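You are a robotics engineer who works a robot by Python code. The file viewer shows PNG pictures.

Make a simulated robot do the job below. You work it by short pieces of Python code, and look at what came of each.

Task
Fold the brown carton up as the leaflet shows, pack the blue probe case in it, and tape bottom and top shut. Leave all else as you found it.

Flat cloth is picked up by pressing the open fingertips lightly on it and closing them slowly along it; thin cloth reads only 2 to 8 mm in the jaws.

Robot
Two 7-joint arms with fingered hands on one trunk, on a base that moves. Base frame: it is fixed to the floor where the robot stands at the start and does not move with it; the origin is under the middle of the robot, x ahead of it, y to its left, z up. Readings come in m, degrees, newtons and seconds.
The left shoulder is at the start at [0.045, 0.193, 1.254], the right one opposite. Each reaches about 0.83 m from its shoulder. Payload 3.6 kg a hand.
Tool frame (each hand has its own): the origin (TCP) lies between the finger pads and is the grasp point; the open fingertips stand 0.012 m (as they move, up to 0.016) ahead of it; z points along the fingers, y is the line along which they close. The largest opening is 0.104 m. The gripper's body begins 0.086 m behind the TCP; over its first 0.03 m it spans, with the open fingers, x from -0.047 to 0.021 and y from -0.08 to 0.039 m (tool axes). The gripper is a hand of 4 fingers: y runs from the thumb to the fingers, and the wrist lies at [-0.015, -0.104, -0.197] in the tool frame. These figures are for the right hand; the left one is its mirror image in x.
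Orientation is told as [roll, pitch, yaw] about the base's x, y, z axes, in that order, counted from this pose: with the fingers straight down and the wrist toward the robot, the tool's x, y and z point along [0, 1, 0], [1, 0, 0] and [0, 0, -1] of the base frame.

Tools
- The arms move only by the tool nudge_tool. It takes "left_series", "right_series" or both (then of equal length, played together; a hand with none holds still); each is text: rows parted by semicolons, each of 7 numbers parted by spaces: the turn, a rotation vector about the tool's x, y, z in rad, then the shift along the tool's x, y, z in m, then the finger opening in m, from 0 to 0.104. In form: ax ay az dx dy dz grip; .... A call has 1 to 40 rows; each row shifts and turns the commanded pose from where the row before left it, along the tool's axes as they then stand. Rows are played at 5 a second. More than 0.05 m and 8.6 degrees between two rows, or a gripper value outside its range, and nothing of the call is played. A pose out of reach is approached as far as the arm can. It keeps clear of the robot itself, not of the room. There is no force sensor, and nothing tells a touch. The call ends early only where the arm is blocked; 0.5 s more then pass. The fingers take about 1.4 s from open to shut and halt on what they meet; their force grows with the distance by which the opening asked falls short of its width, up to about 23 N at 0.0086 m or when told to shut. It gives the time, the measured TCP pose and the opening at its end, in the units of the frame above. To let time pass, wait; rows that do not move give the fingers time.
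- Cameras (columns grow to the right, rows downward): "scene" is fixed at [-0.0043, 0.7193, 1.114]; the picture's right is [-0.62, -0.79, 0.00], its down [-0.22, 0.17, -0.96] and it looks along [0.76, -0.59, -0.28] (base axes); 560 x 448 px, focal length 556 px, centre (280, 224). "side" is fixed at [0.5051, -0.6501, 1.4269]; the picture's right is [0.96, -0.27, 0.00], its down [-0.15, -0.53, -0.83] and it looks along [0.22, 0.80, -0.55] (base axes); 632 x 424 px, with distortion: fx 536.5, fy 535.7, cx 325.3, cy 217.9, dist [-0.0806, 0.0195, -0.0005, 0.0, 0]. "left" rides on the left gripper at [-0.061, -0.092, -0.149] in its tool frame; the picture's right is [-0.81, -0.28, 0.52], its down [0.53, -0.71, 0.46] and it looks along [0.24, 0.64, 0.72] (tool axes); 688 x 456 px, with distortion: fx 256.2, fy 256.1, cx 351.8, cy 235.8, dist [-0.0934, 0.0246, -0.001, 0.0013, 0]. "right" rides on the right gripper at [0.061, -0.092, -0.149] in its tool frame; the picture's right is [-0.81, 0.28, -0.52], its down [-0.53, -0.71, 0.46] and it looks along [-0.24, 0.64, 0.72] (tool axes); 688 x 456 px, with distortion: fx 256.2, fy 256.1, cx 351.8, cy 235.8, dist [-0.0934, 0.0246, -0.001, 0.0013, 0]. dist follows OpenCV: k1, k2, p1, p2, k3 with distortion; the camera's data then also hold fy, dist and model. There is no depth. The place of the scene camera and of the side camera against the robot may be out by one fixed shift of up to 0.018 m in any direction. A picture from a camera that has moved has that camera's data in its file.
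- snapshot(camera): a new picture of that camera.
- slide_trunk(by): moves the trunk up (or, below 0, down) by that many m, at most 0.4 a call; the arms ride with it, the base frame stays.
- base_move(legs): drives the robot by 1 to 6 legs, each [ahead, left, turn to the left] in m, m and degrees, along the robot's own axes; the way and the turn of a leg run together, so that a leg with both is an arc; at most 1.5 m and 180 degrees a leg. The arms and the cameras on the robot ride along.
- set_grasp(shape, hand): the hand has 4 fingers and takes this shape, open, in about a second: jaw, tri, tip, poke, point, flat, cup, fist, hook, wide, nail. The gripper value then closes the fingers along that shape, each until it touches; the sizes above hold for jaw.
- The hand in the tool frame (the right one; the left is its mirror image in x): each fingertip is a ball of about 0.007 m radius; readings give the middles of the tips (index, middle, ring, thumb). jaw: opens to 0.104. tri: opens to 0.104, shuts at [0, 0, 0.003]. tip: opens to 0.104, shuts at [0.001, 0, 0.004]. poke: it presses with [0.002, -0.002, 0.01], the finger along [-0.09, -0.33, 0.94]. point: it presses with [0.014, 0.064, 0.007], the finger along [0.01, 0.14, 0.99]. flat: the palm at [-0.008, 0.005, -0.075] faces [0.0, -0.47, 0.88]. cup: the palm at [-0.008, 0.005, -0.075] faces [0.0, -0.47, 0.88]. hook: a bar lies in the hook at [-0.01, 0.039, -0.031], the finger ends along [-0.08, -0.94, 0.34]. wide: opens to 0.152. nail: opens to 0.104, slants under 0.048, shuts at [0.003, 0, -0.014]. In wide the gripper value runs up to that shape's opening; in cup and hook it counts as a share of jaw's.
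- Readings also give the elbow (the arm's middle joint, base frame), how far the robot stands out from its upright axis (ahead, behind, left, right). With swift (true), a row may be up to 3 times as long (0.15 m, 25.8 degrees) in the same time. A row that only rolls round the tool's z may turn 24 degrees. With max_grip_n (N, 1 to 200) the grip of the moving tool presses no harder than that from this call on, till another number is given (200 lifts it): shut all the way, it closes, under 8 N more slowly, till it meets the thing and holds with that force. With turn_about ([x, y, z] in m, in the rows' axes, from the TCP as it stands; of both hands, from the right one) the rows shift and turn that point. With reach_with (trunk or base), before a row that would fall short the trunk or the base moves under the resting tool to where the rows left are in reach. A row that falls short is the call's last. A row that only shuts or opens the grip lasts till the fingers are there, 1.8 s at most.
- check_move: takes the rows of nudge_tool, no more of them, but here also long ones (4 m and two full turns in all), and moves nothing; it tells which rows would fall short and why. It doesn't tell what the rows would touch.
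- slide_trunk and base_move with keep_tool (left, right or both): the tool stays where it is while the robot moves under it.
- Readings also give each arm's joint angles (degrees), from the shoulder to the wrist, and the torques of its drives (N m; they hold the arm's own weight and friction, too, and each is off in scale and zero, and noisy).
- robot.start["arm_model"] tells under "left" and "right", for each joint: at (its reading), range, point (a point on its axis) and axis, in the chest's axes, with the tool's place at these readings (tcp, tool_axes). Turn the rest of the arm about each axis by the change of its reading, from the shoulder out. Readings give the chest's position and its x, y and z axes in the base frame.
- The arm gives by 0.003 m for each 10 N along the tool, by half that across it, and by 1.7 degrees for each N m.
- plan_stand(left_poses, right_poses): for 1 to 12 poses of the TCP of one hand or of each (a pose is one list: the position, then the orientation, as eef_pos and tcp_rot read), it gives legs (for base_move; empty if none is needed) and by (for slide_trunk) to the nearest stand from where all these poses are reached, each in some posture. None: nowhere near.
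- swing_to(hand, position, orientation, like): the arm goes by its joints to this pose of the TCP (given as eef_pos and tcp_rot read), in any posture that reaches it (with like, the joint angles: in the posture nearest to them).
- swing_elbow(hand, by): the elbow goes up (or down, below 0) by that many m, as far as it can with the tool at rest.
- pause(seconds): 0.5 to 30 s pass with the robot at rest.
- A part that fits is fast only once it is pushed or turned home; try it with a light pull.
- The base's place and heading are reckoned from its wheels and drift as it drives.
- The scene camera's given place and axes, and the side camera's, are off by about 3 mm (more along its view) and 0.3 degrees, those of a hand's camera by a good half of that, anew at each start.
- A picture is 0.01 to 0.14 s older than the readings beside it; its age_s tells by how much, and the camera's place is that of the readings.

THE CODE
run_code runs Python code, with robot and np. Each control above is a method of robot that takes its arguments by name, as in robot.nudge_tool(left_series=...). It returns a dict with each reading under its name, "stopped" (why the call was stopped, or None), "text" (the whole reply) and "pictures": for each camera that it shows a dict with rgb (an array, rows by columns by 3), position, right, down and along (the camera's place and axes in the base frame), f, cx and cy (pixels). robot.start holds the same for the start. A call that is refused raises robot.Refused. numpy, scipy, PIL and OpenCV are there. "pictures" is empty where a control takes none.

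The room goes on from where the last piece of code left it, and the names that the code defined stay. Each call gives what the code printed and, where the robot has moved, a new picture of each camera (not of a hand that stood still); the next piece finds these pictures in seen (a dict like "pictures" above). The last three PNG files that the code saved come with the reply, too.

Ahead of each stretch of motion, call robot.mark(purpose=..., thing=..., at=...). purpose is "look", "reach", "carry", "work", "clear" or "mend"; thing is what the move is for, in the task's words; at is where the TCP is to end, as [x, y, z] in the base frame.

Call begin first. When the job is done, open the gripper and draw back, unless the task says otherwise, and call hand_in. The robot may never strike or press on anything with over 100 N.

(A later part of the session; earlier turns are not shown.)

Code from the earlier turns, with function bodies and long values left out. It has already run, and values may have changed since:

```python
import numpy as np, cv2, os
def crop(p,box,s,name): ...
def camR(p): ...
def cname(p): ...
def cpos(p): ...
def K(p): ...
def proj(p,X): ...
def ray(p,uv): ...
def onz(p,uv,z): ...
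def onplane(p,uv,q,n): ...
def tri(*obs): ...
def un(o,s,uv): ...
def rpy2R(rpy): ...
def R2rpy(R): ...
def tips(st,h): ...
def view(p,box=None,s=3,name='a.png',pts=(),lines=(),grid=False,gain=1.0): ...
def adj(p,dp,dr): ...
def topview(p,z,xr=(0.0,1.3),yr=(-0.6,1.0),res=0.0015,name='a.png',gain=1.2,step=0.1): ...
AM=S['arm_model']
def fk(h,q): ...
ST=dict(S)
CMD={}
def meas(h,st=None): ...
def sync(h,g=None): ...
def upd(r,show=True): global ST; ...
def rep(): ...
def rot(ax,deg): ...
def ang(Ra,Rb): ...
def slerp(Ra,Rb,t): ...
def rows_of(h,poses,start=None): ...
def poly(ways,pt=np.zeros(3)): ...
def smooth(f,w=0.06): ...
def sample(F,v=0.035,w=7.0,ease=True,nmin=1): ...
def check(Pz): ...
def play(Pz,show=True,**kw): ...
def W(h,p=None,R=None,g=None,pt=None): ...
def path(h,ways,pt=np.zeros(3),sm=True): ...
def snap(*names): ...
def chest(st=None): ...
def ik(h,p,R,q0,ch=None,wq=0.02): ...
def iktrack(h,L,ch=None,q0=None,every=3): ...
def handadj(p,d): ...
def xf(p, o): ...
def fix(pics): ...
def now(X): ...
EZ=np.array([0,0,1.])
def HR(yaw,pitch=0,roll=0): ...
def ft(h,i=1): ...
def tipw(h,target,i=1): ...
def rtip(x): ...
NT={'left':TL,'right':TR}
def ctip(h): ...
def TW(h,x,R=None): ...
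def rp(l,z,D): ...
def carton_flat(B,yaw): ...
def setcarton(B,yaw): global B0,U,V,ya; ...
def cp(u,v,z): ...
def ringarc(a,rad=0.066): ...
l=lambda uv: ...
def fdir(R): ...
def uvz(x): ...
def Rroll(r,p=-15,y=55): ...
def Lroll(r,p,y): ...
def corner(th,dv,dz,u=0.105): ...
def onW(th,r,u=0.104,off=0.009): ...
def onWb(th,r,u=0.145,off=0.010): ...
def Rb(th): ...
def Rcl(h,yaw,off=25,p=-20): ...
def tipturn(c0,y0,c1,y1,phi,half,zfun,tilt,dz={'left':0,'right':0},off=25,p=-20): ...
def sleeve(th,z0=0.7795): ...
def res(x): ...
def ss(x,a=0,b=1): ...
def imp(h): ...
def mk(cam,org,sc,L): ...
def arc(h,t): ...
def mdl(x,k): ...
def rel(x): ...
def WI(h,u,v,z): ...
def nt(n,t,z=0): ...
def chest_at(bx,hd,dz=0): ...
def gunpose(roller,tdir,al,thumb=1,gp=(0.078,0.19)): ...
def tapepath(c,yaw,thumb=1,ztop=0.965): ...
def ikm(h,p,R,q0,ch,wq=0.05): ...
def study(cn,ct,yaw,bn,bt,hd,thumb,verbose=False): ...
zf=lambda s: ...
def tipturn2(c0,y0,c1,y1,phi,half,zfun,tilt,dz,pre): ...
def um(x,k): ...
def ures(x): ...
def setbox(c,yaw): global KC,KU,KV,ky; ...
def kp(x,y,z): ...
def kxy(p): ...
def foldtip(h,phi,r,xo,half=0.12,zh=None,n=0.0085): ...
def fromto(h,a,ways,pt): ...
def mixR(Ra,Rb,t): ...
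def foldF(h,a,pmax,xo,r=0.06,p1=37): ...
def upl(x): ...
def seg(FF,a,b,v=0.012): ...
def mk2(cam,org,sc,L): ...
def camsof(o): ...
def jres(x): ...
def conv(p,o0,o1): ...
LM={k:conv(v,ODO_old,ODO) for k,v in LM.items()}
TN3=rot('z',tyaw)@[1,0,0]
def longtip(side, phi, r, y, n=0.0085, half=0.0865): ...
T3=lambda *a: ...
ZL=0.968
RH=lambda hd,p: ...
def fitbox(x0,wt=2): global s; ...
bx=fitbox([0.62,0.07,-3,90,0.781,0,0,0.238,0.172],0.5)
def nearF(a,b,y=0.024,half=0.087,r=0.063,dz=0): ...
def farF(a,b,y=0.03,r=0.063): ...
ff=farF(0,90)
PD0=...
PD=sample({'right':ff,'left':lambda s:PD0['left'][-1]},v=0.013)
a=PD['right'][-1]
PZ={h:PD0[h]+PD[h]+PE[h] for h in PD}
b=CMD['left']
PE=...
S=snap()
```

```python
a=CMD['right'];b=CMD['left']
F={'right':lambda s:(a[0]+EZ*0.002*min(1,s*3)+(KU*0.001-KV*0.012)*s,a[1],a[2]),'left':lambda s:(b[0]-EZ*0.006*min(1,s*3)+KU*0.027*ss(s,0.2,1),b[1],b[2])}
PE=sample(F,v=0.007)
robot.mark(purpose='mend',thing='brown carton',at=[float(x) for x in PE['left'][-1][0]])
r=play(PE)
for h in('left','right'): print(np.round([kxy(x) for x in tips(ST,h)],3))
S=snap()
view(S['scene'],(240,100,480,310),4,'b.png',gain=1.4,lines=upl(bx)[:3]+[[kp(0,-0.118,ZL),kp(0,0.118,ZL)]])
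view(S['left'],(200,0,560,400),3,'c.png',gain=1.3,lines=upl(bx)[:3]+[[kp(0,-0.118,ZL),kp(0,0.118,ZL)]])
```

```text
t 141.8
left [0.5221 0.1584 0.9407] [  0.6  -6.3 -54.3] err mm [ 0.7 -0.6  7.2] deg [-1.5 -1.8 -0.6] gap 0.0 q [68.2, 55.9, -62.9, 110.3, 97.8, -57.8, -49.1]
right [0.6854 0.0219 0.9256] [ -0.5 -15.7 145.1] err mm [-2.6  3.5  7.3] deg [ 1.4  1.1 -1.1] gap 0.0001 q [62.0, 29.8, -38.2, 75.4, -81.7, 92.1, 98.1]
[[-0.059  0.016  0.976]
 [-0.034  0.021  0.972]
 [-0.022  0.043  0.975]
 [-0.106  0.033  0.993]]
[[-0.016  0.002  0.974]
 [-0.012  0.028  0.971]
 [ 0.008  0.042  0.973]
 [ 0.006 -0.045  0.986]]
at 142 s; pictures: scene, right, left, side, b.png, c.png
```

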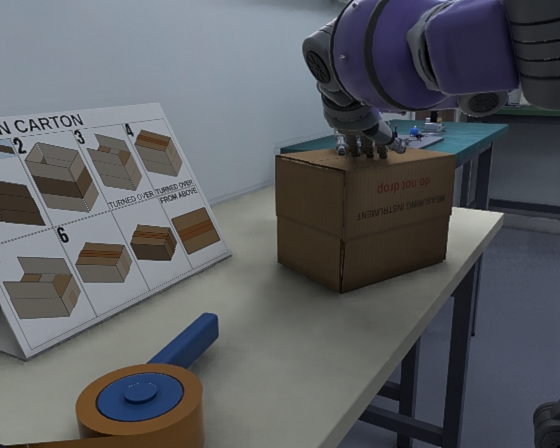

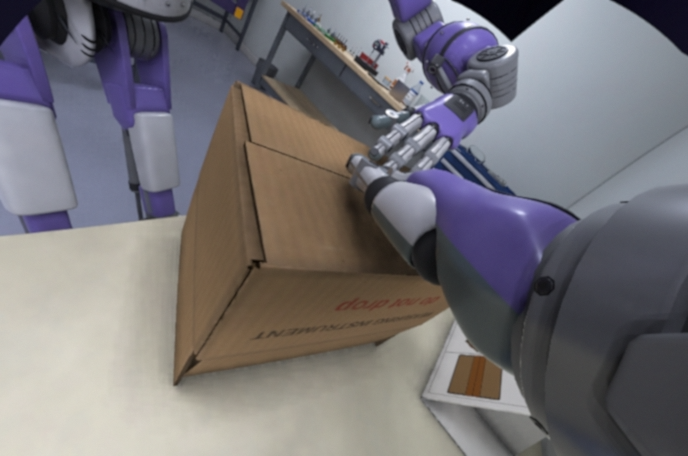

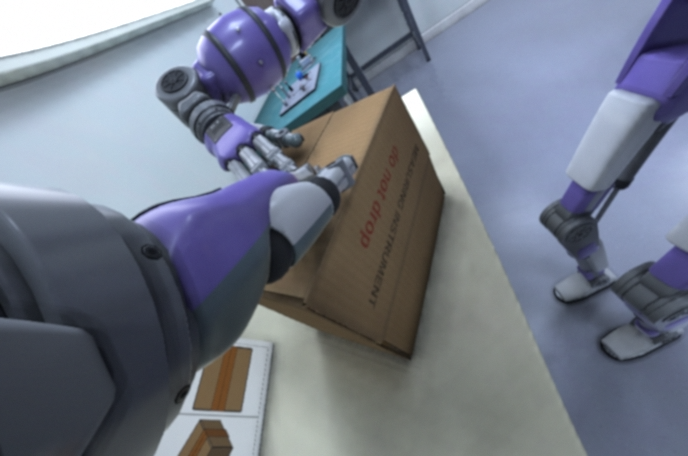

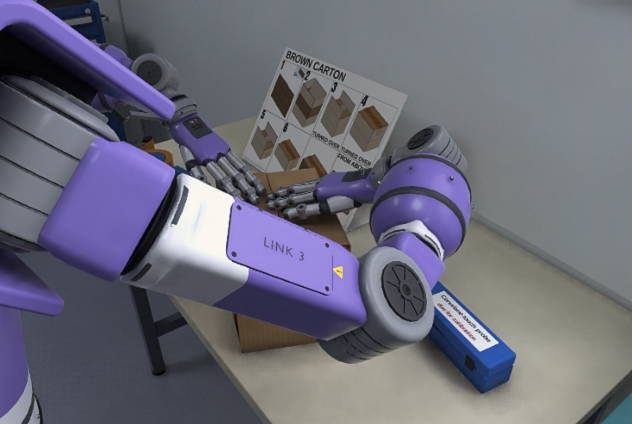

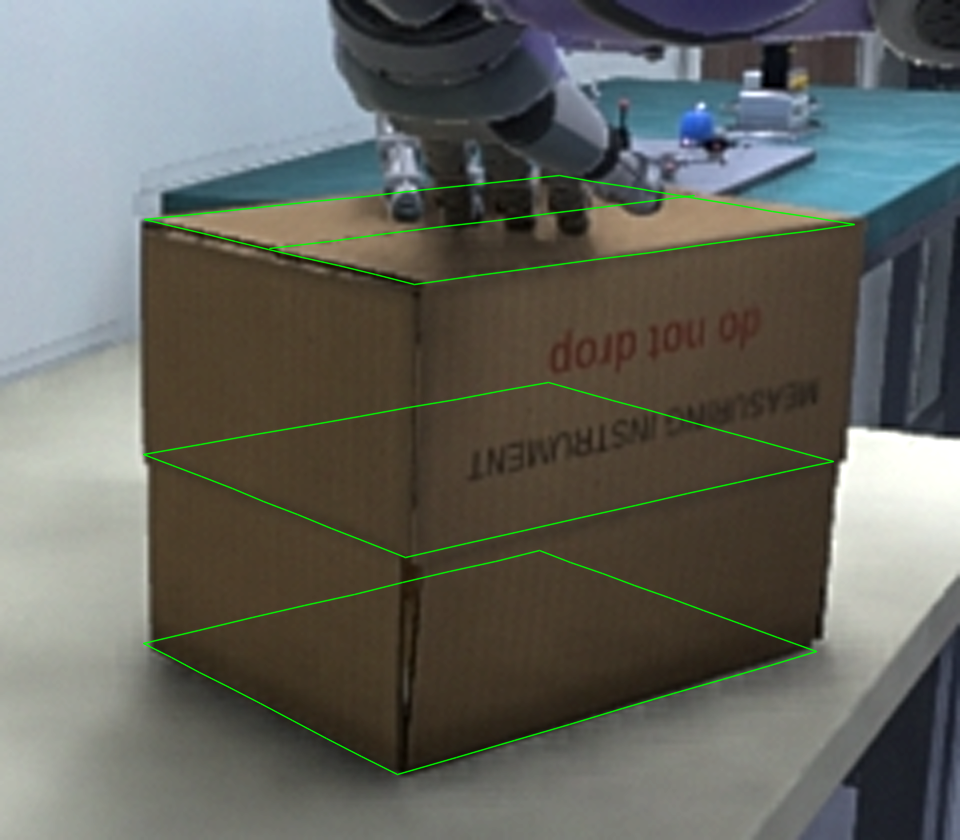

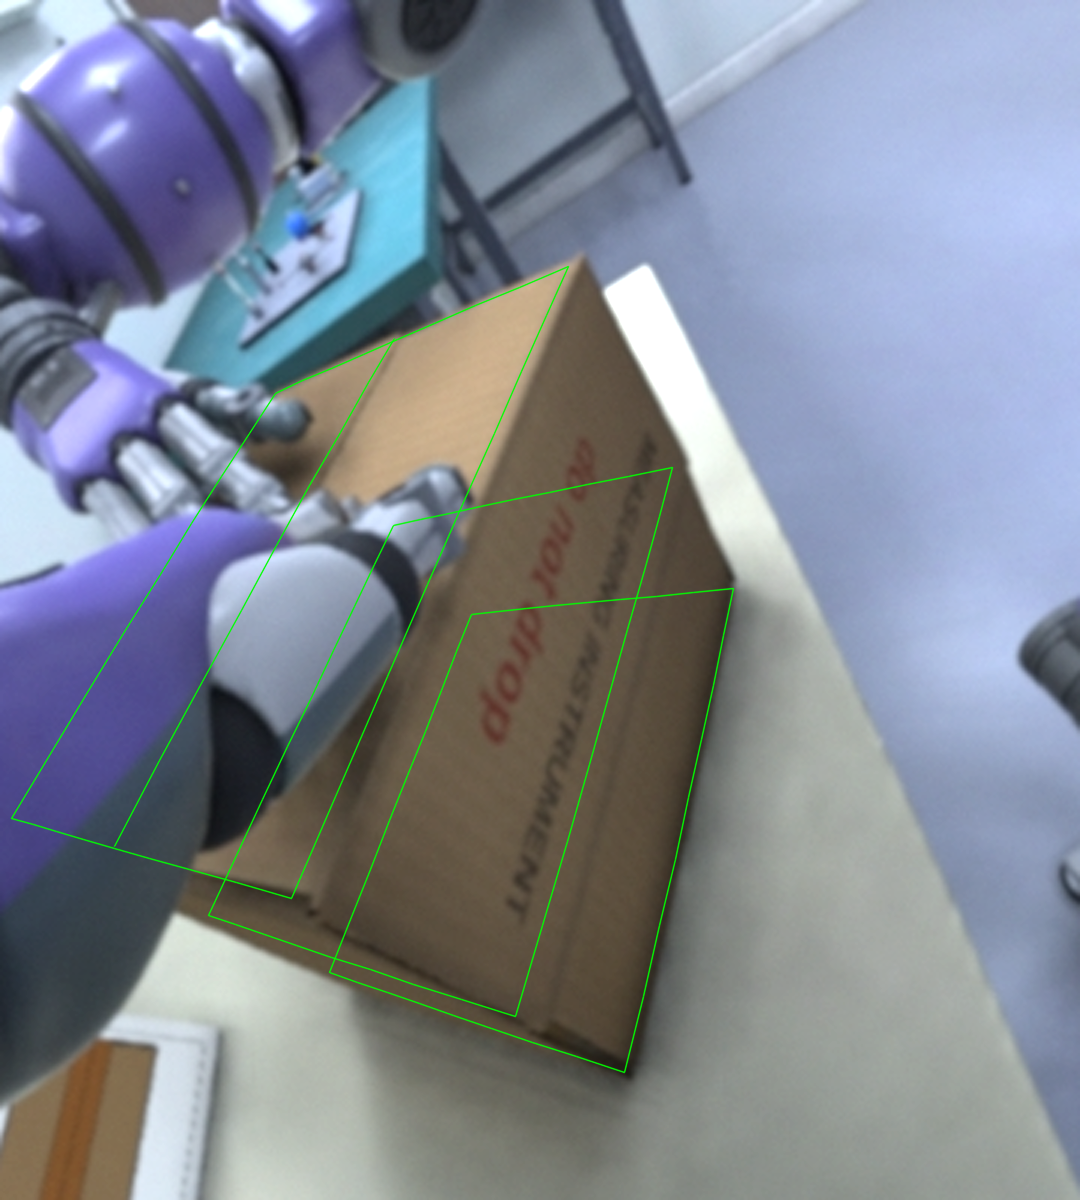

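```python
def campose(h,p,R):
    sx=-1 if h=='left' else 1
    c=S[h];p0,R0=meas(h);M=R@R0.T;q=dict(c)
    q['position']=p+M@(np.array(c['position'])-p0)
    for k in('right','down','along'): q[k]=M@np.array(c[k])
    return q
for p,yw,pt in[((0.40,0.50,0.95),45,0),((0.37,0.52,0.95),60,0),((0.36,0.53,0.95),45,0),((0.35,0.54,0.95),30,0),((0.38,0.52,0.94),80,0),((0.34,0.53,0.94),45,-10)]:
    q=campose('left',np.array(p),HR(yw,pt))
    print(p,yw,[np.round(proj(q,LM[k])) for k in('roller','roll','h1')],round(np.linalg.norm(q['position']-LM['roller']),2))
rgL=np.array(AM['left']['range'],float)
def gunT(roller,al):
    a=np.radians(al);t=KV*np.cos(a)-EZ*np.sin(a);up=EZ*np.cos(a)+KV*np.sin(a);return roller,t,up,np.cross(up,t)
def rollpose(roller,al,psi,gp=(0,0.11)):
    r_,t,up,hub=gunT(roller,al);y=np.cos(np.radians(psi))*up+np.sin(np.radians(psi))*t;z=-hub
    return r_+gp[0]*t+gp[1]*up+hub*0.01,np.stack([np.cross(y,z),y,z],1)
WP=[(-0.135,-0.045,0),(-0.135,0,5),(-0.12,0.015,10),(-0.04,0.015,15),(0.04,0.015,15),(0.12,0.015,30),(0.135,0,45),(0.135,-0.045,60)]
ch=chest()
for psi,gp in[(100,(0,0.11)),(127,(0,0.11)),(160,(0,0.11)),(200,(0,0.11)),(127,(0.078,0.19))]:
    print('psi',psi,gp)
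    for q0 in([50,30,-40,110,90,-30,30],[50,30,-40,110,-60,30,-150]):
        q=np.array(q0,float);out=[]
        for a,b,al in WP[::-1]:
            p,R=rollpose(kp(0,a,ZL+b),al,psi,gp);q,e,pts=ikm('left',p,R,q,ch);out.append((q,e,pts))
        for i in(7,4,0):
            q,e,pts=out[i];print('  ',np.round(q),'%.1f'%e,'elb',np.round(ch[1].T@(pts[3]-ch[0]),2),'wr',np.round(ch[1].T@(pts[5]-ch[0]),2))
```

```text
(0.4, 0.5, 0.95) 45 [array([314., 292.]), array([363., 306.]), array([522., 234.])] 0.4
(0.37, 0.52, 0.95) 60 [array([346., 256.]), array([395., 281.]), array([589., 244.])] 0.39
(0.36, 0.53, 0.95) 45 [array([339., 272.]), array([397., 280.]), array([561., 203.])] 0.38
(0.35, 0.54, 0.95) 30 [array([334., 288.]), array([397., 277.]), array([524., 175.])] 0.38
(0.38, 0.52, 0.94) 80 [array([363., 235.]), array([398., 281.]), array([627., 317.])] 0.38
(0.34, 0.53, 0.94) 45 [array([353., 276.]), array([409., 277.]), array([580., 198.])] 0.38
psi 100 (0, 0.11)
   [ 32.   2. -86. 115. 109.  94. -15.] 0.0 elb [ 0.19  0.18 -0.26] wr [ 0.16 -0.1  -0.18]
   [ 52.  19. -78. 137. 142. 103.  -6.] 0.1 elb [ 0.26  0.27 -0.18] wr [ 0.2   0.   -0.08]
   [ 122.   47. -147.  114.  164.   37.  100.] 2.7 elb [0.22 0.41 0.1 ] wr [ 0.39  0.24 -0.07]
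   [  61.    1. -108.  113.  -47. -115. -172.] 27.6 elb [ 0.29  0.17 -0.16] wr [ 0.18 -0.09 -0.2 ]
   [  75.   20.  -97.  137.  -23. -115. -165.] 0.3 elb [ 0.31  0.27 -0.08] wr [ 0.2   0.   -0.08]
   [  59.   59.  -65.  115.   19.  -39. -152.] 0.1 elb [ 0.18  0.45 -0.08] wr [ 0.39  0.24 -0.07]
psi 127 (0, 0.11)
   [ 22.  -1. -75. 123. 121.  88.  -8.] 0.0 elb [ 0.14  0.16 -0.29] wr [ 0.15 -0.09 -0.13]
   [ 16.  -7. -43. 142. 149.  84. -32.] 0.1 elb [ 0.13  0.13 -0.29] wr [ 0.2   0.02 -0.03]
   [ 120.   54. -139.  108.  157.   10.  122.] 0.5 elb [0.2  0.44 0.08] wr [ 0.41  0.28 -0.05]
   [  52.    1.  -95.  123.  -40. -113. -166.] 0.2 elb [ 0.26  0.17 -0.19] wr [ 0.15 -0.09 -0.13]
   [  82.   23.  -91.  142.    1. -108. -138.] 0.2 elb [ 0.31  0.29 -0.04] wr [ 0.2   0.02 -0.03]
   [  81.   63.  -88.  108.   57.  -20. -155.] 0.4 elb [ 0.18  0.46 -0.02] wr [ 0.41  0.28 -0.05]
psi 160 (0, 0.11)
   [ 22.  -2. -68. 132. 145.  90.   7.] 0.0 elb [ 0.14  0.15 -0.28] wr [ 0.16 -0.06 -0.09]
   [ 131.   25. -147.  143.  164.   64.  125.] 74.9 elb [0.26 0.31 0.17] wr [ 0.25  0.12 -0.05]
   [ 70.  61. -72.  95. 130. -30. 156.] 0.2 elb [ 0.19  0.45 -0.05] wr [ 0.45  0.32 -0.05]
   [ 115.  -12. -122.  132. -152.   99.  109.] 0.1 elb [0.3  0.1  0.11] wr [ 0.16 -0.06 -0.09]
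   [  85.   34.  -84.  144. -159.   84.   65.] 0.8 elb [ 0.29  0.34 -0.02] wr [0.22 0.06 0.01]
   [ 74.  62. -78.  95. -45.  28. -27.] 0.2 elb [ 0.19  0.45 -0.04] wr [ 0.45  0.32 -0.05]
psi 200 (0, 0.11)
   [ 120.    2. -126.  138.    8.  -71.  -39.] 0.1 elb [0.3  0.18 0.14] wr [ 0.2   0.   -0.06]
   [ 130.   40. -130.  141.    1.  -33.  -41.] 0.1 elb [0.23 0.37 0.15] wr [0.27 0.12 0.01]
   [ 69.  55. -75.  77.  -7.  52. -32.] 0.1 elb [ 0.21  0.43 -0.07] wr [ 0.49  0.36 -0.1 ]
   [ 106.   11. -113.  138. -164.   74.  119.] 16.6 elb [0.32 0.23 0.08] wr [ 0.2  -0.01 -0.05]
   [  65.   45.  -61.  141. -139.   54.   70.] 0.1 elb [ 0.24  0.39 -0.09] wr [0.27 0.12 0.01]
   [ 61.  53. -62.  77. -18.  53. -25.] 0.1 elb [ 0.21  0.43 -0.09] wr [ 0.49  0.36 -0.1 ]
psi 127 (0.078, 0.19)
   [ 26.  -3. -62. 138. -48. -93. 153.] 0.1 elb [ 0.17  0.15 -0.27] wr [ 0.17 -0.03 -0.04]
   [  38.    6.  -28.  144.   -5. -100.  153.] 0.1 elb [ 0.23  0.21 -0.23] wr [0.24 0.1  0.04]
   [ 51.  49. -36.  82.  88. -42. 148.] 0.2 elb [ 0.2   0.42 -0.12] wr [ 0.48  0.36 -0.05]
   [ 135.  -11. -124.  138. -139.  105.   94.] 0.1 elb [0.24 0.11 0.2 ] wr [ 0.17 -0.03 -0.04]
   [  85.   43.  -75.  144. -163.   93.   32.] 0.2 elb [ 0.27  0.38 -0.01] wr [0.24 0.1  0.04]
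   [ 61.  56. -56.  82. -81.  32. -33.] 0.2 elb [ 0.2   0.44 -0.08] wr [ 0.48  0.36 -0.05]
at 142 s; pictures: none, as the robot has not moved
```

```python
a=CMD['right'];b=CMD['left']
fl=path('left',[W('left',b[0]+EZ*0.045-KU*0.02+KV*0.01),W('left',(0.44,0.32,1.0),HR(-20,-2)),W('left',(0.37,0.48,0.96),HR(25,0)),W('left',(0.345,0.545,0.91),HR(40,0))])
F={'left':fl,'right':lambda s:(a[0]-EZ*0.004*min(1,s*8),a[1],a[2])}
PZ=sample(F,v=0.04,w=7.5)
check(PZ);iktrack('left',PZ['left'],every=4)
robot.mark(purpose='reach',thing='tape gun',at=[float(x) for x in PZ['left'][-1][0]])
r=play(PZ)
print(np.round([kxy(x) for x in tips(ST,'right')],3))
S=snap()
view(S['left'],(260,170,500,380),5,'c.png',gain=1.3)
```

```text
15 rows; check: every row is in reach
left fingertips at the last pose, as now bent (base frame): [[0.425, 0.598, 0.936], [0.42, 0.622, 0.931], [0.398, 0.633, 0.935], [0.413, 0.551, 0.958]]
right fingertips at the last pose, as now bent (base frame): [[0.608, 0.057, 0.961], [0.612, 0.082, 0.957], [0.633, 0.096, 0.959], [0.629, 0.009, 0.974]]
left 0 [ 70.  57. -63. 112.  97. -60. -46.] err 0.0 elbow [0.17 0.32 1.14] wrist [0.46 0.27 1.14]
left 4 [ 69.  78. -58. 113. 103. -53. -38.] err 0.0 elbow [0.08 0.32 1.21] wrist [0.36 0.35 1.19]
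left 8 [ 66.  87. -60. 106.  99. -42. -23.] err 0.0 elbow [0.04 0.3  1.24] wrist [0.3  0.41 1.18]
left 12 [ 63.  86. -62.  92.  86. -35.   0.] err 0.0 elbow [0.04 0.3  1.23] wrist [0.26 0.46 1.14]
left 14 [ 62.  82. -63.  81.  83. -32.   7.] err 0.0 elbow [0.06 0.31 1.21] wrist [0.26 0.49 1.11]
t 145.3
left [0.3433 0.545  0.9109] [ 0.   0.2 39.8] err mm [-1.7  0.   0.9] deg [-0.1  0.2 -0.2] gap 0.0 q [60.4, 81.6, -61.9, 80.8, 83.3, -32.6, 5.6]
right [0.6854 0.0224 0.9229] [ -1.  -16.2 146.1] err mm [-2.6  4.   8.6] deg [ 2.   1.3 -0.3] gap 0.0001 q [61.9, 29.4, -38.4, 74.6, -81.4, 92.4, 96.6]
[[-0.016  0.001  0.972]
 [-0.013  0.027  0.971]
 [ 0.006  0.039  0.974]
 [ 0.006 -0.046  0.983]]
at 145 s; pictures: scene, left, side, c.png
```

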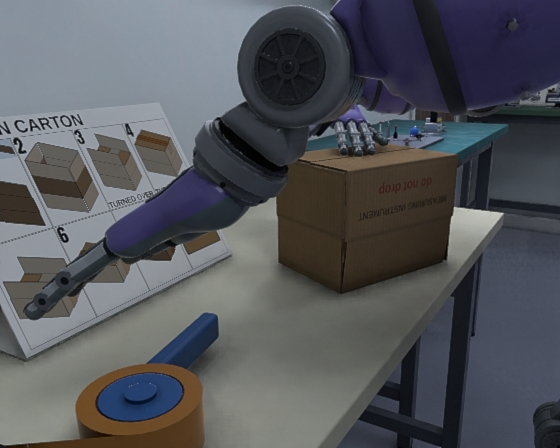

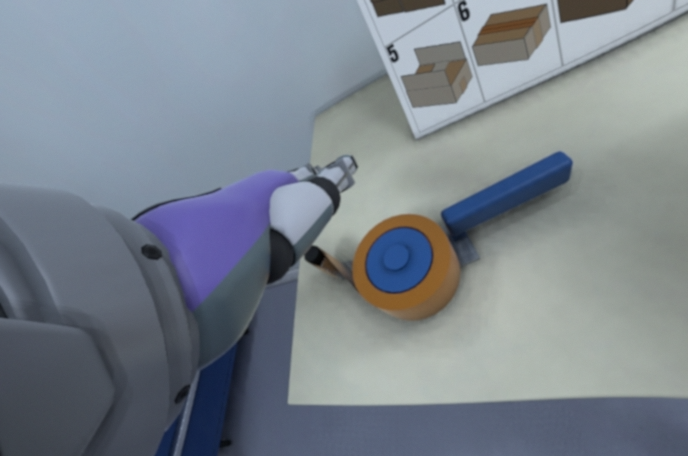

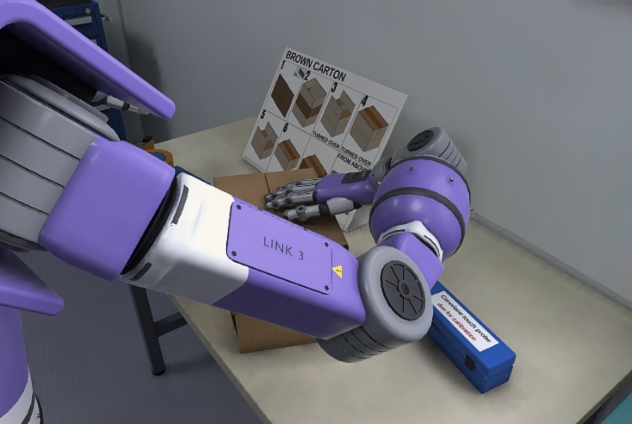

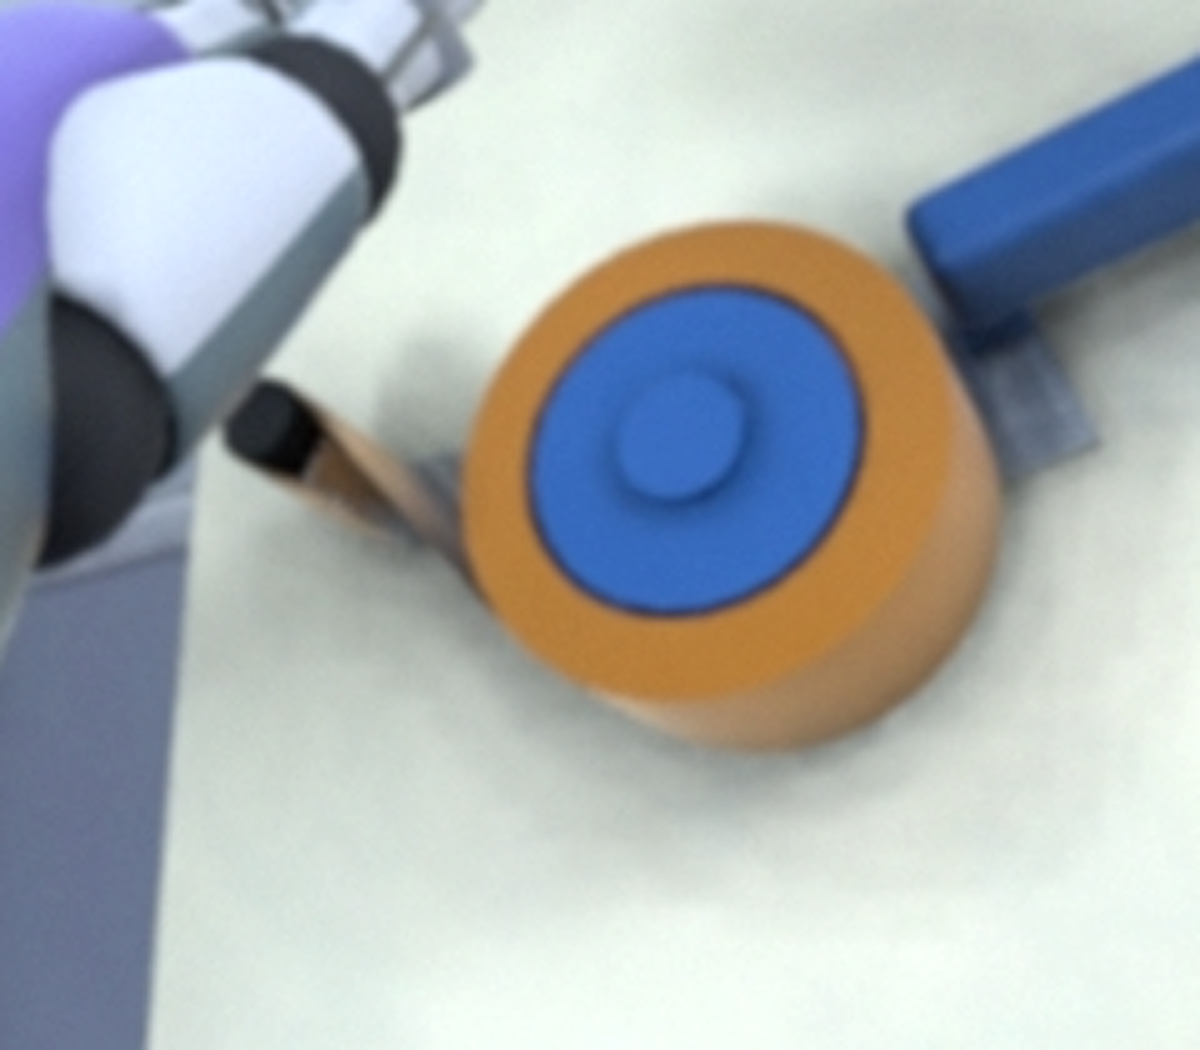

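```python
def avg(cam,n=12):
    L=[snap(cam)[cam] for _ in range(n)];q=dict(L[0]);q['rgb']=np.clip(np.mean([x['rgb'].astype(float) for x in L],0),0,255).astype(np.uint8);print(np.std([x['rgb'].astype(float) for x in L],0).mean());return q
GL=avg('left');GS=avg('scene',6)
view(GL,(295,230,375,300),14,'a.png',gain=1.2)
topview(GL,0.836,(0.32,0.56),(0.38,0.72),0.0003,'b.png',step=0.02);
view(GS,(0,290,260,448),4,'c.png',gain=1.5)
```

```text
6.516309318356854
0.6634788547182225
at 145 s; pictures: a.png, b.png, c.png
```

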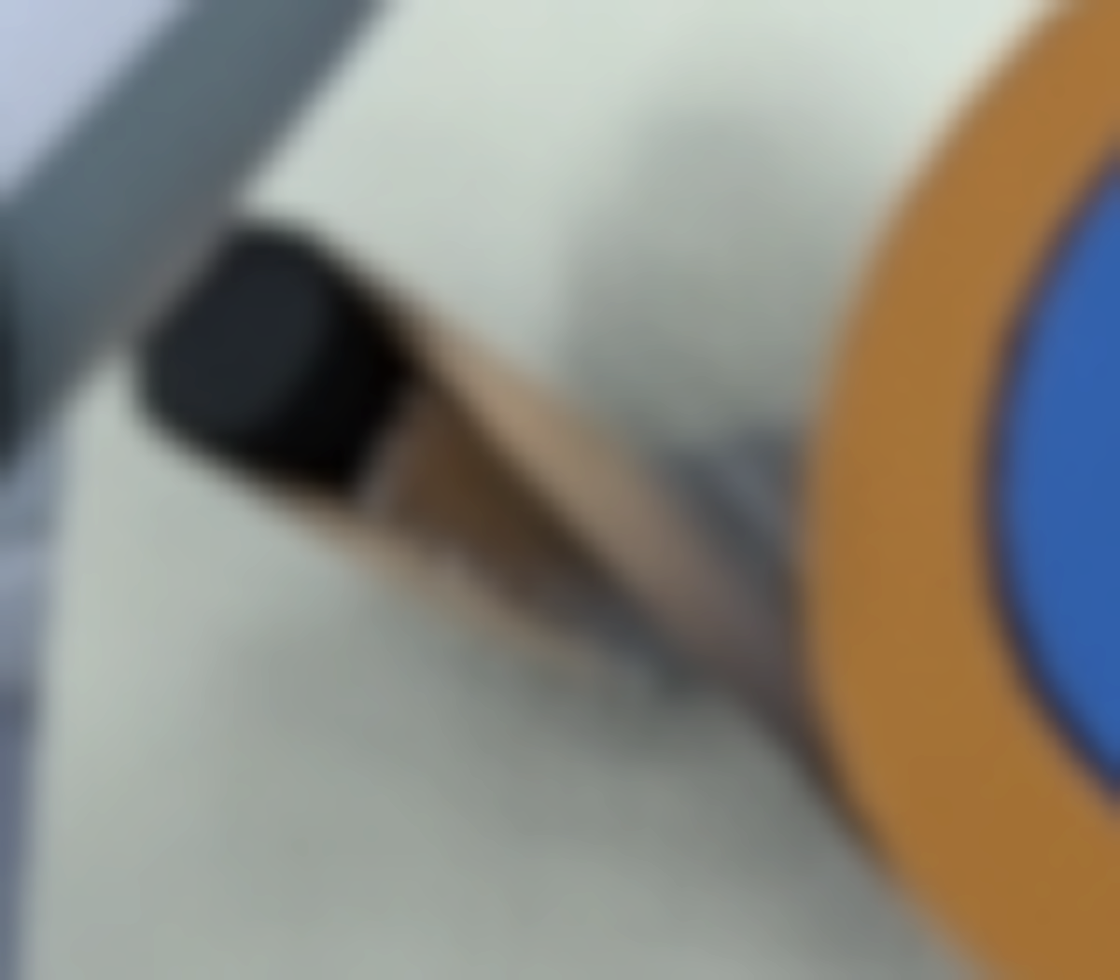

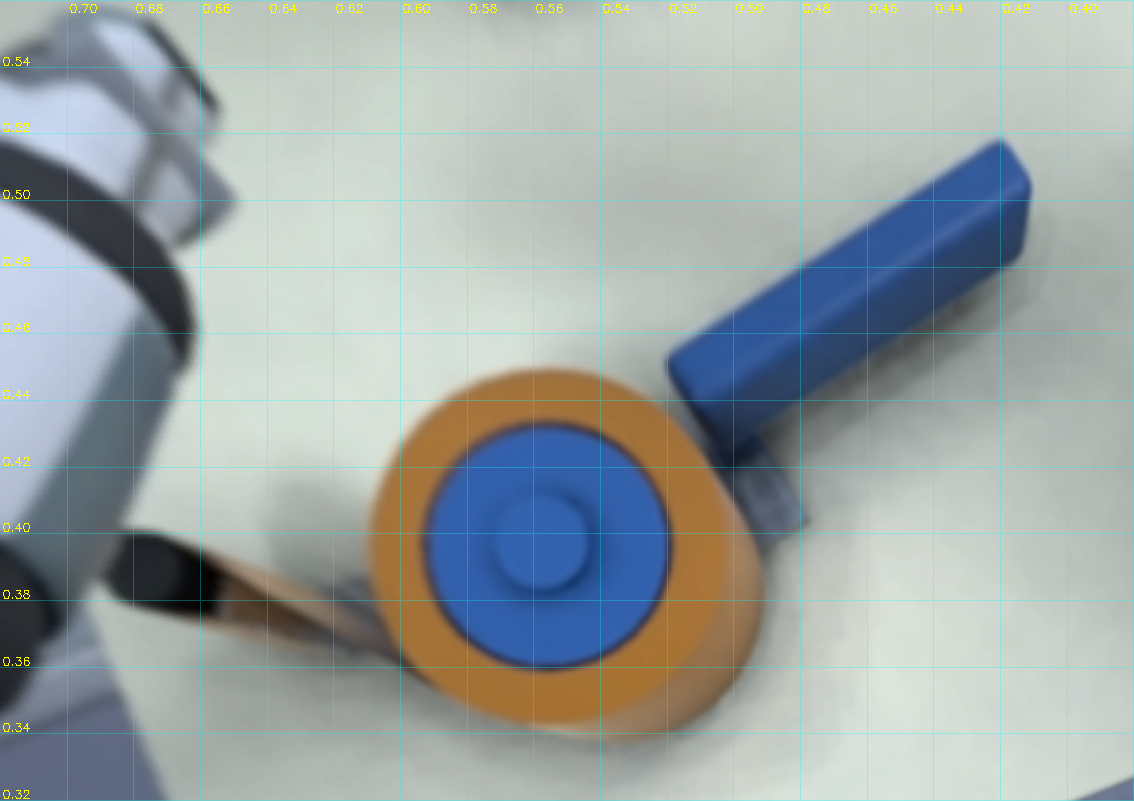

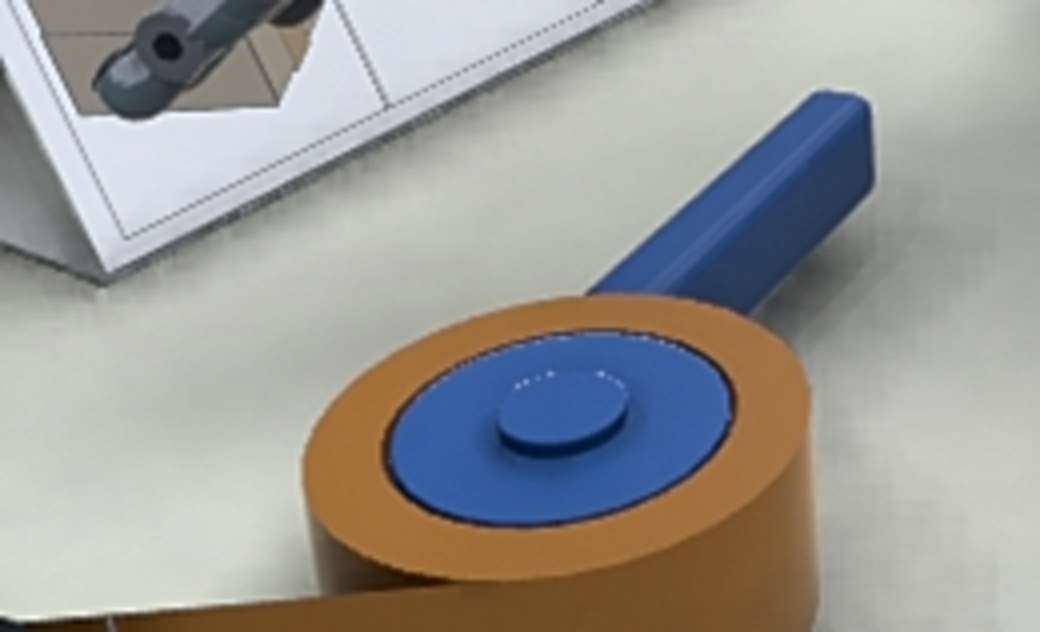

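```python
im1=topview(GL,0.783,(0.34,0.56),(0.38,0.74),0.0003,'a.png',step=0.02,gain=1.4)
im2=topview(GL,0.824,(0.34,0.56),(0.38,0.74),0.0003,'b.png',step=0.02,gain=1.4)
# roll and handle end from two cameras
print('knob',tri((GL,(396.0,257.0)),(GS,un((0,290),4,(562,408)))))
print('handle end, top near corner',tri((GL,(570.5,160.5)),(GS,un((0,290),4,(866,99)))))
print('handle end, bottom near corner',tri((GL,(569.5,180.0)),(GS,un((0,290),4,(874,186)))))
view(GL,(420,130,600,290),6,'c.png',gain=1.4)
```

```text
knob (array([0.3963, 0.5558, 0.837 ]), [array([0.7, 1. ]), array([-1.2, -0.8])])
handle end, top near corner (array([0.5141, 0.41  , 0.8247]), [array([1.2, 1.2]), array([-1.1, -0.6])])
handle end, bottom near corner (array([0.5142, 0.4082, 0.7952]), [array([1. , 0.9]), array([-1. , -0.4])])
at 145 s; pictures: a.png, b.png, c.png
```

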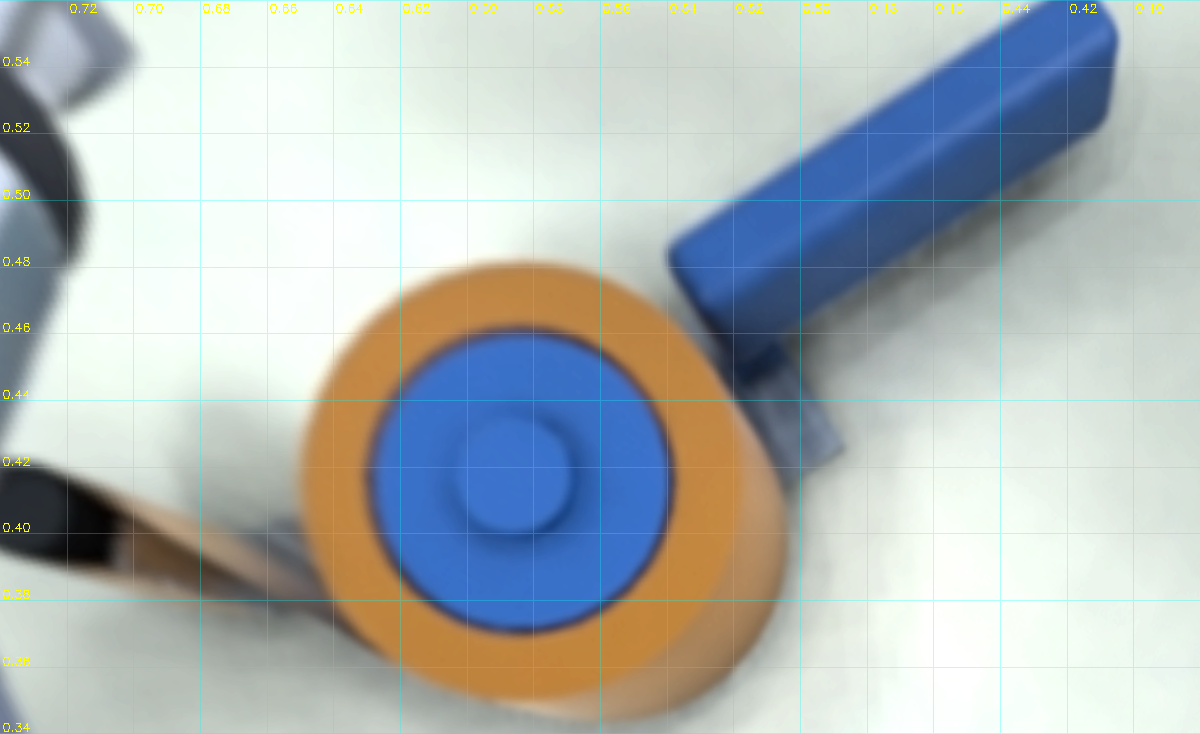

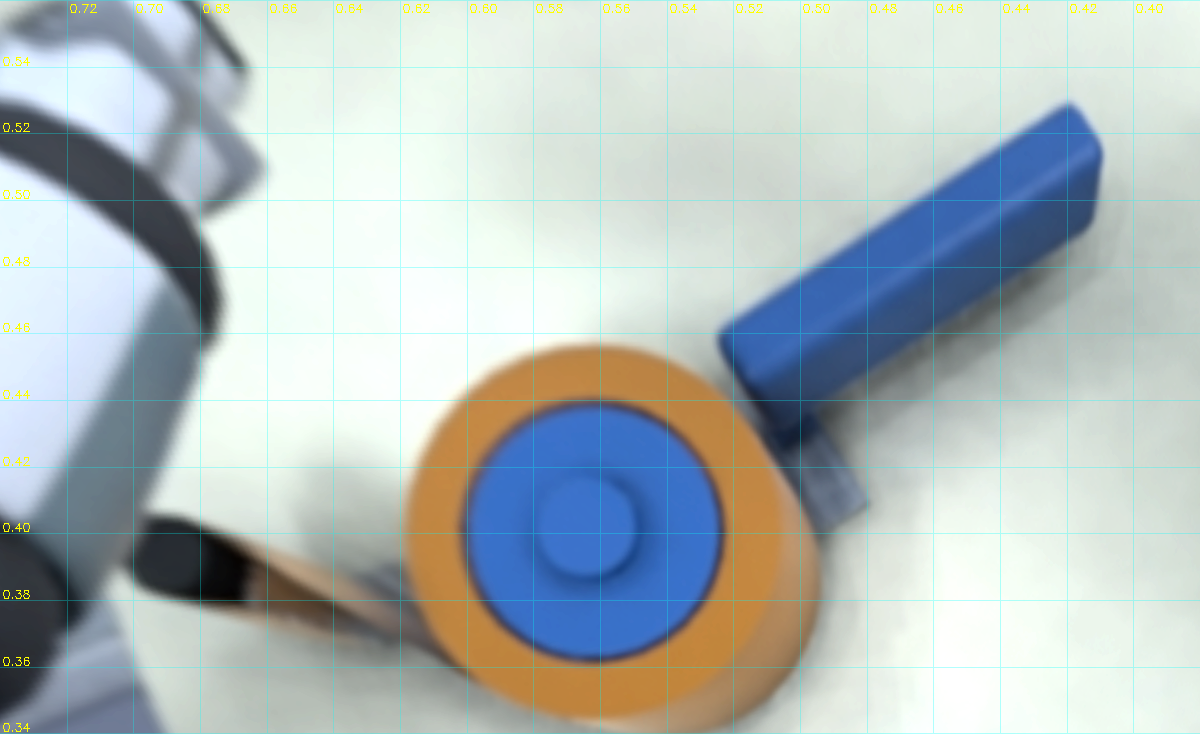

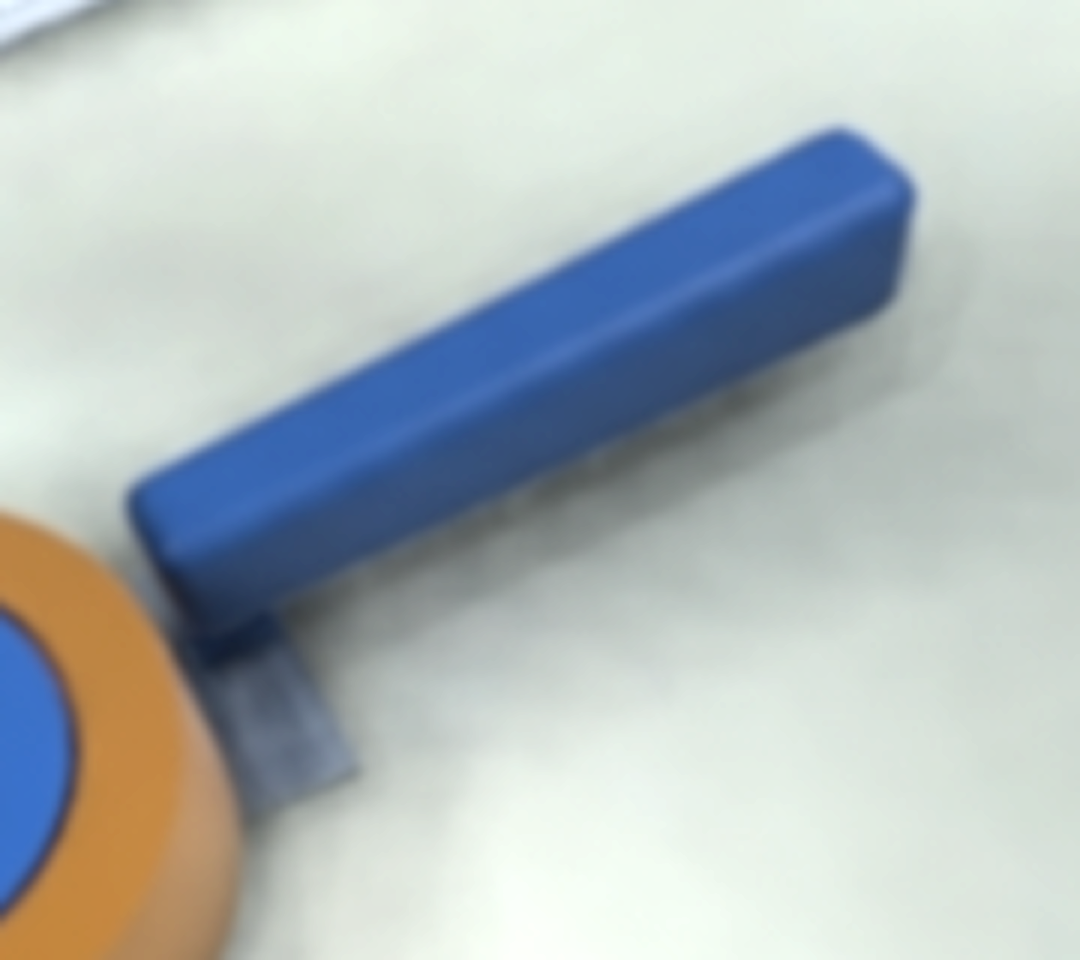

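```python
ch0=chest();base0=np.array([*ST['robot x, y, heading'][:2],0]);hd0=ST['robot x, y, heading'][2]
GP=(0.207,0.036)
def gunframe(be):
    b=np.radians(be);h=EZ*np.cos(b)+KV*np.sin(b);p=EZ*np.sin(b)-KV*np.cos(b);return h,p,-KU
def gunTCP(roller,be,tilt=0,gp=None):
    gp=gp or GP;h,p,hub=gunframe(be);z=-hub;y=-p;R=np.stack([np.cross(y,z),y,z],1)@rot('y',tilt)
    return roller+gp[0]*h+gp[1]*p,R
WP=[(-0.133,-0.045,20),(-0.133,0,22),(-0.12,0.013,25),(-0.04,0.013,30),(0.04,0.013,38),(0.12,0.013,50),(0.133,0,55),(0.133,-0.045,58),(0.14,-0.045,20)]
WRL=np.array([0.015,-0.104,-0.197]);WRR=np.array([-0.015,-0.104,-0.197])
def segd(p,a,b): t=np.clip((p-a)@(b-a)/((b-a)@(b-a)),0,1);return np.linalg.norm(p-a-t*(b-a))
print('wrist offsets for tilt',[np.round(kxy(gunTCP(kp(0,0,ZL),30,t)[0]+gunTCP(kp(0,0,ZL),30,t)[1]@WRL),3) for t in(-25,0,25)])
SHL=np.array(AM['left']['point'][1]);SHR=np.array(AM['right']['point'][1]);print(SHL,np.linalg.norm(np.array(AM['left']['point'][3])-SHL),np.linalg.norm(np.array(AM['left']['point'][5])-np.array(AM['left']['point'][3])))
for tilt in(0,-22):
  for hd in(35,45,55):
    for D in(0.45,0.5,0.55):
        for lat in(-0.08,0,0.08):
            Y=rot('z',hd);b=KC-Y@[D,lat,0];c,C=chest_at(b,hd)
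            wr=[(lambda pr:pr[0]+pr[1]@WRL)(gunTCP(kp(0,a,ZL+z),be,tilt)) for a,z,be in WP]
            wc=[C.T@(w-c) for w in wr];dl=[np.linalg.norm(w-SHL) for w in wc]
            dr=[np.linalg.norm(C.T@(kp(-0.013,0.027,0.958)-RH(h_,-14)@NT['right']+RH(h_,-14)@WRR-c)-SHR) for h_ in(130,148)]
            ok=min(dl)>0.28 and max(dl)<0.58 and dr[0]<0.57 and b@TN3<0.25
            if ok: print(tilt,hd,D,lat,'n %.2f'%(b@TN3),'L dist %.2f %.2f'%(min(dl),max(dl)),'start wr',np.round(wc[0],2),'R dist',np.round(dr,2))
```

```text
wrist offsets for tilt [array([-0.172, -0.066,  1.133]), array([-0.197, -0.025,  1.204]), array([-0.185,  0.017,  1.278])]
[0.02   0.1926 0.    ] 0.31333786876150155 0.28946697566389157
0 35 0.45 -0.08 n 0.14 L dist 0.29 0.40 start wr [ 0.18 -0.12 -0.06] R dist [0.48 0.54]
0 35 0.5 -0.08 n 0.09 L dist 0.33 0.45 start wr [ 0.22 -0.12 -0.04] R dist [0.52 0.59]
0 35 0.5 0 n 0.10 L dist 0.29 0.46 start wr [ 0.22 -0.04 -0.04] R dist [0.51 0.58]
0 35 0.55 -0.08 n 0.04 L dist 0.37 0.50 start wr [ 0.27 -0.12 -0.02] R dist [0.57 0.64]
0 35 0.55 0 n 0.06 L dist 0.32 0.51 start wr [ 0.27 -0.04 -0.02] R dist [0.56 0.63]
0 35 0.55 0.08 n 0.07 L dist 0.28 0.53 start wr [ 0.27  0.04 -0.02] R dist [0.56 0.64]
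0 45 0.45 -0.08 n 0.15 L dist 0.28 0.45 start wr [ 0.17 -0.07 -0.06] R dist [0.44 0.51]
0 45 0.5 -0.08 n 0.10 L dist 0.31 0.50 start wr [ 0.22 -0.07 -0.04] R dist [0.49 0.56]
0 45 0.55 -0.08 n 0.05 L dist 0.35 0.55 start wr [ 0.27 -0.07 -0.03] R dist [0.53 0.6 ]
0 45 0.55 0 n 0.08 L dist 0.30 0.56 start wr [ 0.27  0.01 -0.03] R dist [0.52 0.6 ]
0 55 0.5 -0.08 n 0.13 L dist 0.29 0.55 start wr [ 0.23 -0.02 -0.04] R dist [0.45 0.52]
-22 35 0.45 -0.08 n 0.14 L dist 0.33 0.40 start wr [ 0.2  -0.15 -0.12] R dist [0.48 0.54]
-22 35 0.45 0 n 0.15 L dist 0.28 0.39 start wr [ 0.2  -0.07 -0.12] R dist [0.47 0.54]
-22 35 0.5 -0.08 n 0.09 L dist 0.37 0.44 start wr [ 0.25 -0.15 -0.11] R dist [0.52 0.59]
-22 35 0.5 0 n 0.10 L dist 0.32 0.44 start wr [ 0.25 -0.07 -0.11] R dist [0.51 0.58]
-22 35 0.55 -0.08 n 0.04 L dist 0.40 0.49 start wr [ 0.29 -0.15 -0.09] R dist [0.57 0.64]
-22 35 0.55 0 n 0.06 L dist 0.36 0.49 start wr [ 0.29 -0.07 -0.09] R dist [0.56 0.63]
-22 35 0.55 0.08 n 0.07 L dist 0.31 0.50 start wr [ 0.29  0.01 -0.09] R dist [0.56 0.64]
-22 45 0.45 -0.08 n 0.15 L dist 0.31 0.43 start wr [ 0.19 -0.1  -0.12] R dist [0.44 0.51]
-22 45 0.5 -0.08 n 0.10 L dist 0.35 0.48 start wr [ 0.24 -0.1  -0.11] R dist [0.49 0.56]
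-22 45 0.5 0 n 0.13 L dist 0.29 0.48 start wr [ 0.24 -0.02 -0.11] R dist [0.48 0.55]
-22 45 0.55 -0.08 n 0.05 L dist 0.38 0.53 start wr [ 0.29 -0.1  -0.09] R dist [0.53 0.6 ]
-22 45 0.55 0 n 0.08 L dist 0.33 0.53 start wr [ 0.29 -0.02 -0.09] R dist [0.52 0.6 ]
-22 45 0.55 0.08 n 0.11 L dist 0.29 0.54 start wr [ 0.29  0.06 -0.09] R dist [0.53 0.6 ]
-22 55 0.45 -0.08 n 0.17 L dist 0.29 0.47 start wr [ 0.19 -0.05 -0.12] R dist [0.41 0.48]
-22 55 0.5 -0.08 n 0.13 L dist 0.32 0.52 start wr [ 0.24 -0.05 -0.11] R dist [0.45 0.52]
-22 55 0.55 -0.08 n 0.08 L dist 0.35 0.57 start wr [ 0.29 -0.05 -0.09] R dist [0.5  0.57]
-22 55 0.55 0 n 0.12 L dist 0.30 0.57 start wr [ 0.29  0.03 -0.09] R dist [0.49 0.56]
at 145 s; pictures: none, as the robot has not moved
```

```python
hT=np.array([0.548,-0.837,0]);pT=np.array([-0.837,-0.548,0]);ROLLER0=np.array([0.4525,0.5185,0.809])-0.17*hT-0.036*pT
def graspT(tilt,gp=None):
    gp=gp or GP;z=-EZ;y=-pT;return ROLLER0+gp[0]*hT+gp[1]*pT,np.stack([np.cross(y,z),y,z],1)@rot('y',tilt)
def seq(tilt,move=None):
    g=graspT(tilt);st=gunTCP(kp(0,-0.16,ZL+0.06),20,tilt)
    mid=gunTCP(kp(-0.05,0.12,ZL+0.09),35,tilt)
    L=[g,(g[0]+EZ*0.15,g[1]),((g[0]+EZ*0.15+mid[0])/2+EZ*0.05,mixR(g[1],mid[1],0.5)),mid,st]+[gunTCP(kp(0,a,ZL+z),be,tilt) for a,z,be in WP]
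    return [(p,R,0.104) for p,R in L]
for tilt in(0,-22):
    L=seq(tilt);print('tilt',tilt,'grasp rpy',R2rpy(L[0][1]))
    r=robot.check_move(left_series='; '.join(rows_of('left',L)));print(r['text'].split('left fingertips')[0])
    iktrack('left',L,every=1)
```

```text
tilt 0 grasp rpy [ 0.      0.     33.2135]
left hand would fall short: row 5, 6, 7, 8, 9, 10 (row 5: joint 4, 7 at its end (1 is at the shoulder); short by 0.308 m and 14.0 degrees; another posture of the arm reaches the last pose; with reach_with the robot looks for a place from which the rows are in reach)

left 0 [ 62.  58. -65.  70.  63. -31.  15.] err 0.0 elbow [0.15 0.31 1.13] wrist [0.38 0.44 1.01]
left 1 [ 72.  69. -60.  88.  67. -49.  19.] err 0.0 elbow [0.12 0.32 1.19] wrist [0.38 0.44 1.16]
left 2 [ 77.  81. -49. 115.  72. -50.  89.] err 0.0 elbow [0.07 0.31 1.23] wrist [0.35 0.35 1.29]
left 3 [ 66.  54. -31. 141.  29. -85. 172.] err 0.0 elbow [0.18 0.31 1.14] wrist [0.38 0.18 1.3 ]
left 4 [  50.  -20.  -73.  131.  -57. -115.  136.] err 0.0 elbow [ 0.38 -0.    1.02] wrist [ 0.42 -0.16  1.26]
left 5 [  41.   -2.  -77.  131.  -56. -103.  154.] err 0.0 elbow [0.31 0.06 0.97] wrist [ 0.42 -0.14  1.15]
left 6 [  44.   -7.  -73.  134.  -53. -108.  146.] err 0.0 elbow [0.33 0.05 0.98] wrist [ 0.42 -0.13  1.2 ]
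left 7 [  45.   -7.  -67.  137.  -49. -108.  145.] err 0.0 elbow [0.34 0.05 0.98] wrist [ 0.42 -0.1   1.21]
left 8 [  43.    4.  -47.  143.  -29. -100.  145.] err 0.0 elbow [0.3  0.11 0.98] wrist [ 0.42 -0.    1.22]
left 9 [ 41.  12. -23. 139.  -3. -90. 144.] err 0.0 elbow [0.27 0.15 0.98] wrist [0.43 0.11 1.22]
left 10 [ 43.  17.  -3. 124.  21. -82. 140.] err 0.0 elbow [0.25 0.18 0.99] wrist [0.43 0.24 1.21]
left 11 [ 42.  18.   0. 118.  26. -78. 138.] err 0.0 elbow [0.25 0.18 0.99] wrist [0.43 0.27 1.19]
left 12 [ 37.  17.   1. 113.  28. -71. 135.] err 0.0 elbow [0.23 0.17 0.98] wrist [0.43 0.29 1.14]
left 13 [ 29.  12. -17. 133. -11. -65. 129.] err 0.0 elbow [0.21 0.12 0.96] wrist [0.43 0.14 1.15]
tilt -22 grasp rpy [-22.       0.      33.2135]
left hand would fall short: row 5, 6 (row 5: joint 4 at its end (1 is at the shoulder); short by 0.324 m and 15.0 degrees; another posture of the arm reaches the last pose; with reach_with the robot looks for a place from which the rows are in reach)

left 0 [ 57.  51. -47.  48. 108. -41. -29.] err 0.0 elbow [0.17 0.29 1.1 ] wrist [0.34 0.5  0.99]
left 1 [ 64.  67. -48.  72.  99. -49.  -4.] err 0.0 elbow [0.12 0.32 1.17] wrist [0.34 0.5  1.14]
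left 2 [ 57.  89. -44. 117.  60. -16. 110.] err 0.1 elbow [0.03 0.3  1.25] wrist [0.31 0.36 1.22]
left 3 [ 48.  32. -26. 143.  -8. -85. 172.] err 0.0 elbow [0.22 0.24 1.03] wrist [0.4  0.14 1.24]
left 4 [  52.  -14.  -82.  123.  -70. -108.  162.] err 0.0 elbow [0.38 0.03 1.01] wrist [ 0.44 -0.19  1.19]
left 5 [ 11. -10. -64. 119. -90. -64. 172.] err 7.9 elbow [ 0.2  -0.06  0.95] wrist [ 0.44 -0.16  1.09]
left 6 [ 11. -14. -64. 123. -87. -64. 165.] err 0.0 elbow [ 0.22 -0.08  0.96] wrist [ 0.44 -0.15  1.13]
left 7 [ 12. -15. -61. 127. -81. -64. 161.] err 0.0 elbow [ 0.23 -0.08  0.96] wrist [ 0.44 -0.13  1.15]
left 8 [ 18. -10. -45. 134. -60. -64. 155.] err 0.0 elbow [ 0.24 -0.03  0.95] wrist [ 0.44 -0.04  1.15]
left 9 [ 26.  -2. -26. 135. -34. -66. 153.] err 0.0 elbow [0.25 0.04 0.95] wrist [0.45 0.07 1.16]
left 10 [ 34.   6.  -8. 126.  -7. -67. 154.] err 0.0 elbow [0.26 0.11 0.96] wrist [0.45 0.18 1.17]
left 11 [ 34.   7.  -4. 121.  -1. -65. 155.] err 0.0 elbow [0.25 0.12 0.97] wrist [0.45 0.21 1.15]
left 12 [ 30.   7.  -3. 116.   0. -58. 156.] err 0.0 elbow [0.23 0.1  0.96] wrist [0.45 0.22 1.11]
left 13 [ 18.  -0. -16. 125. -38. -36. 150.] err 0.0 elbow [0.21 0.03 0.94] wrist [0.45 0.11 1.08]
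at 145 s; pictures: scene, side
```

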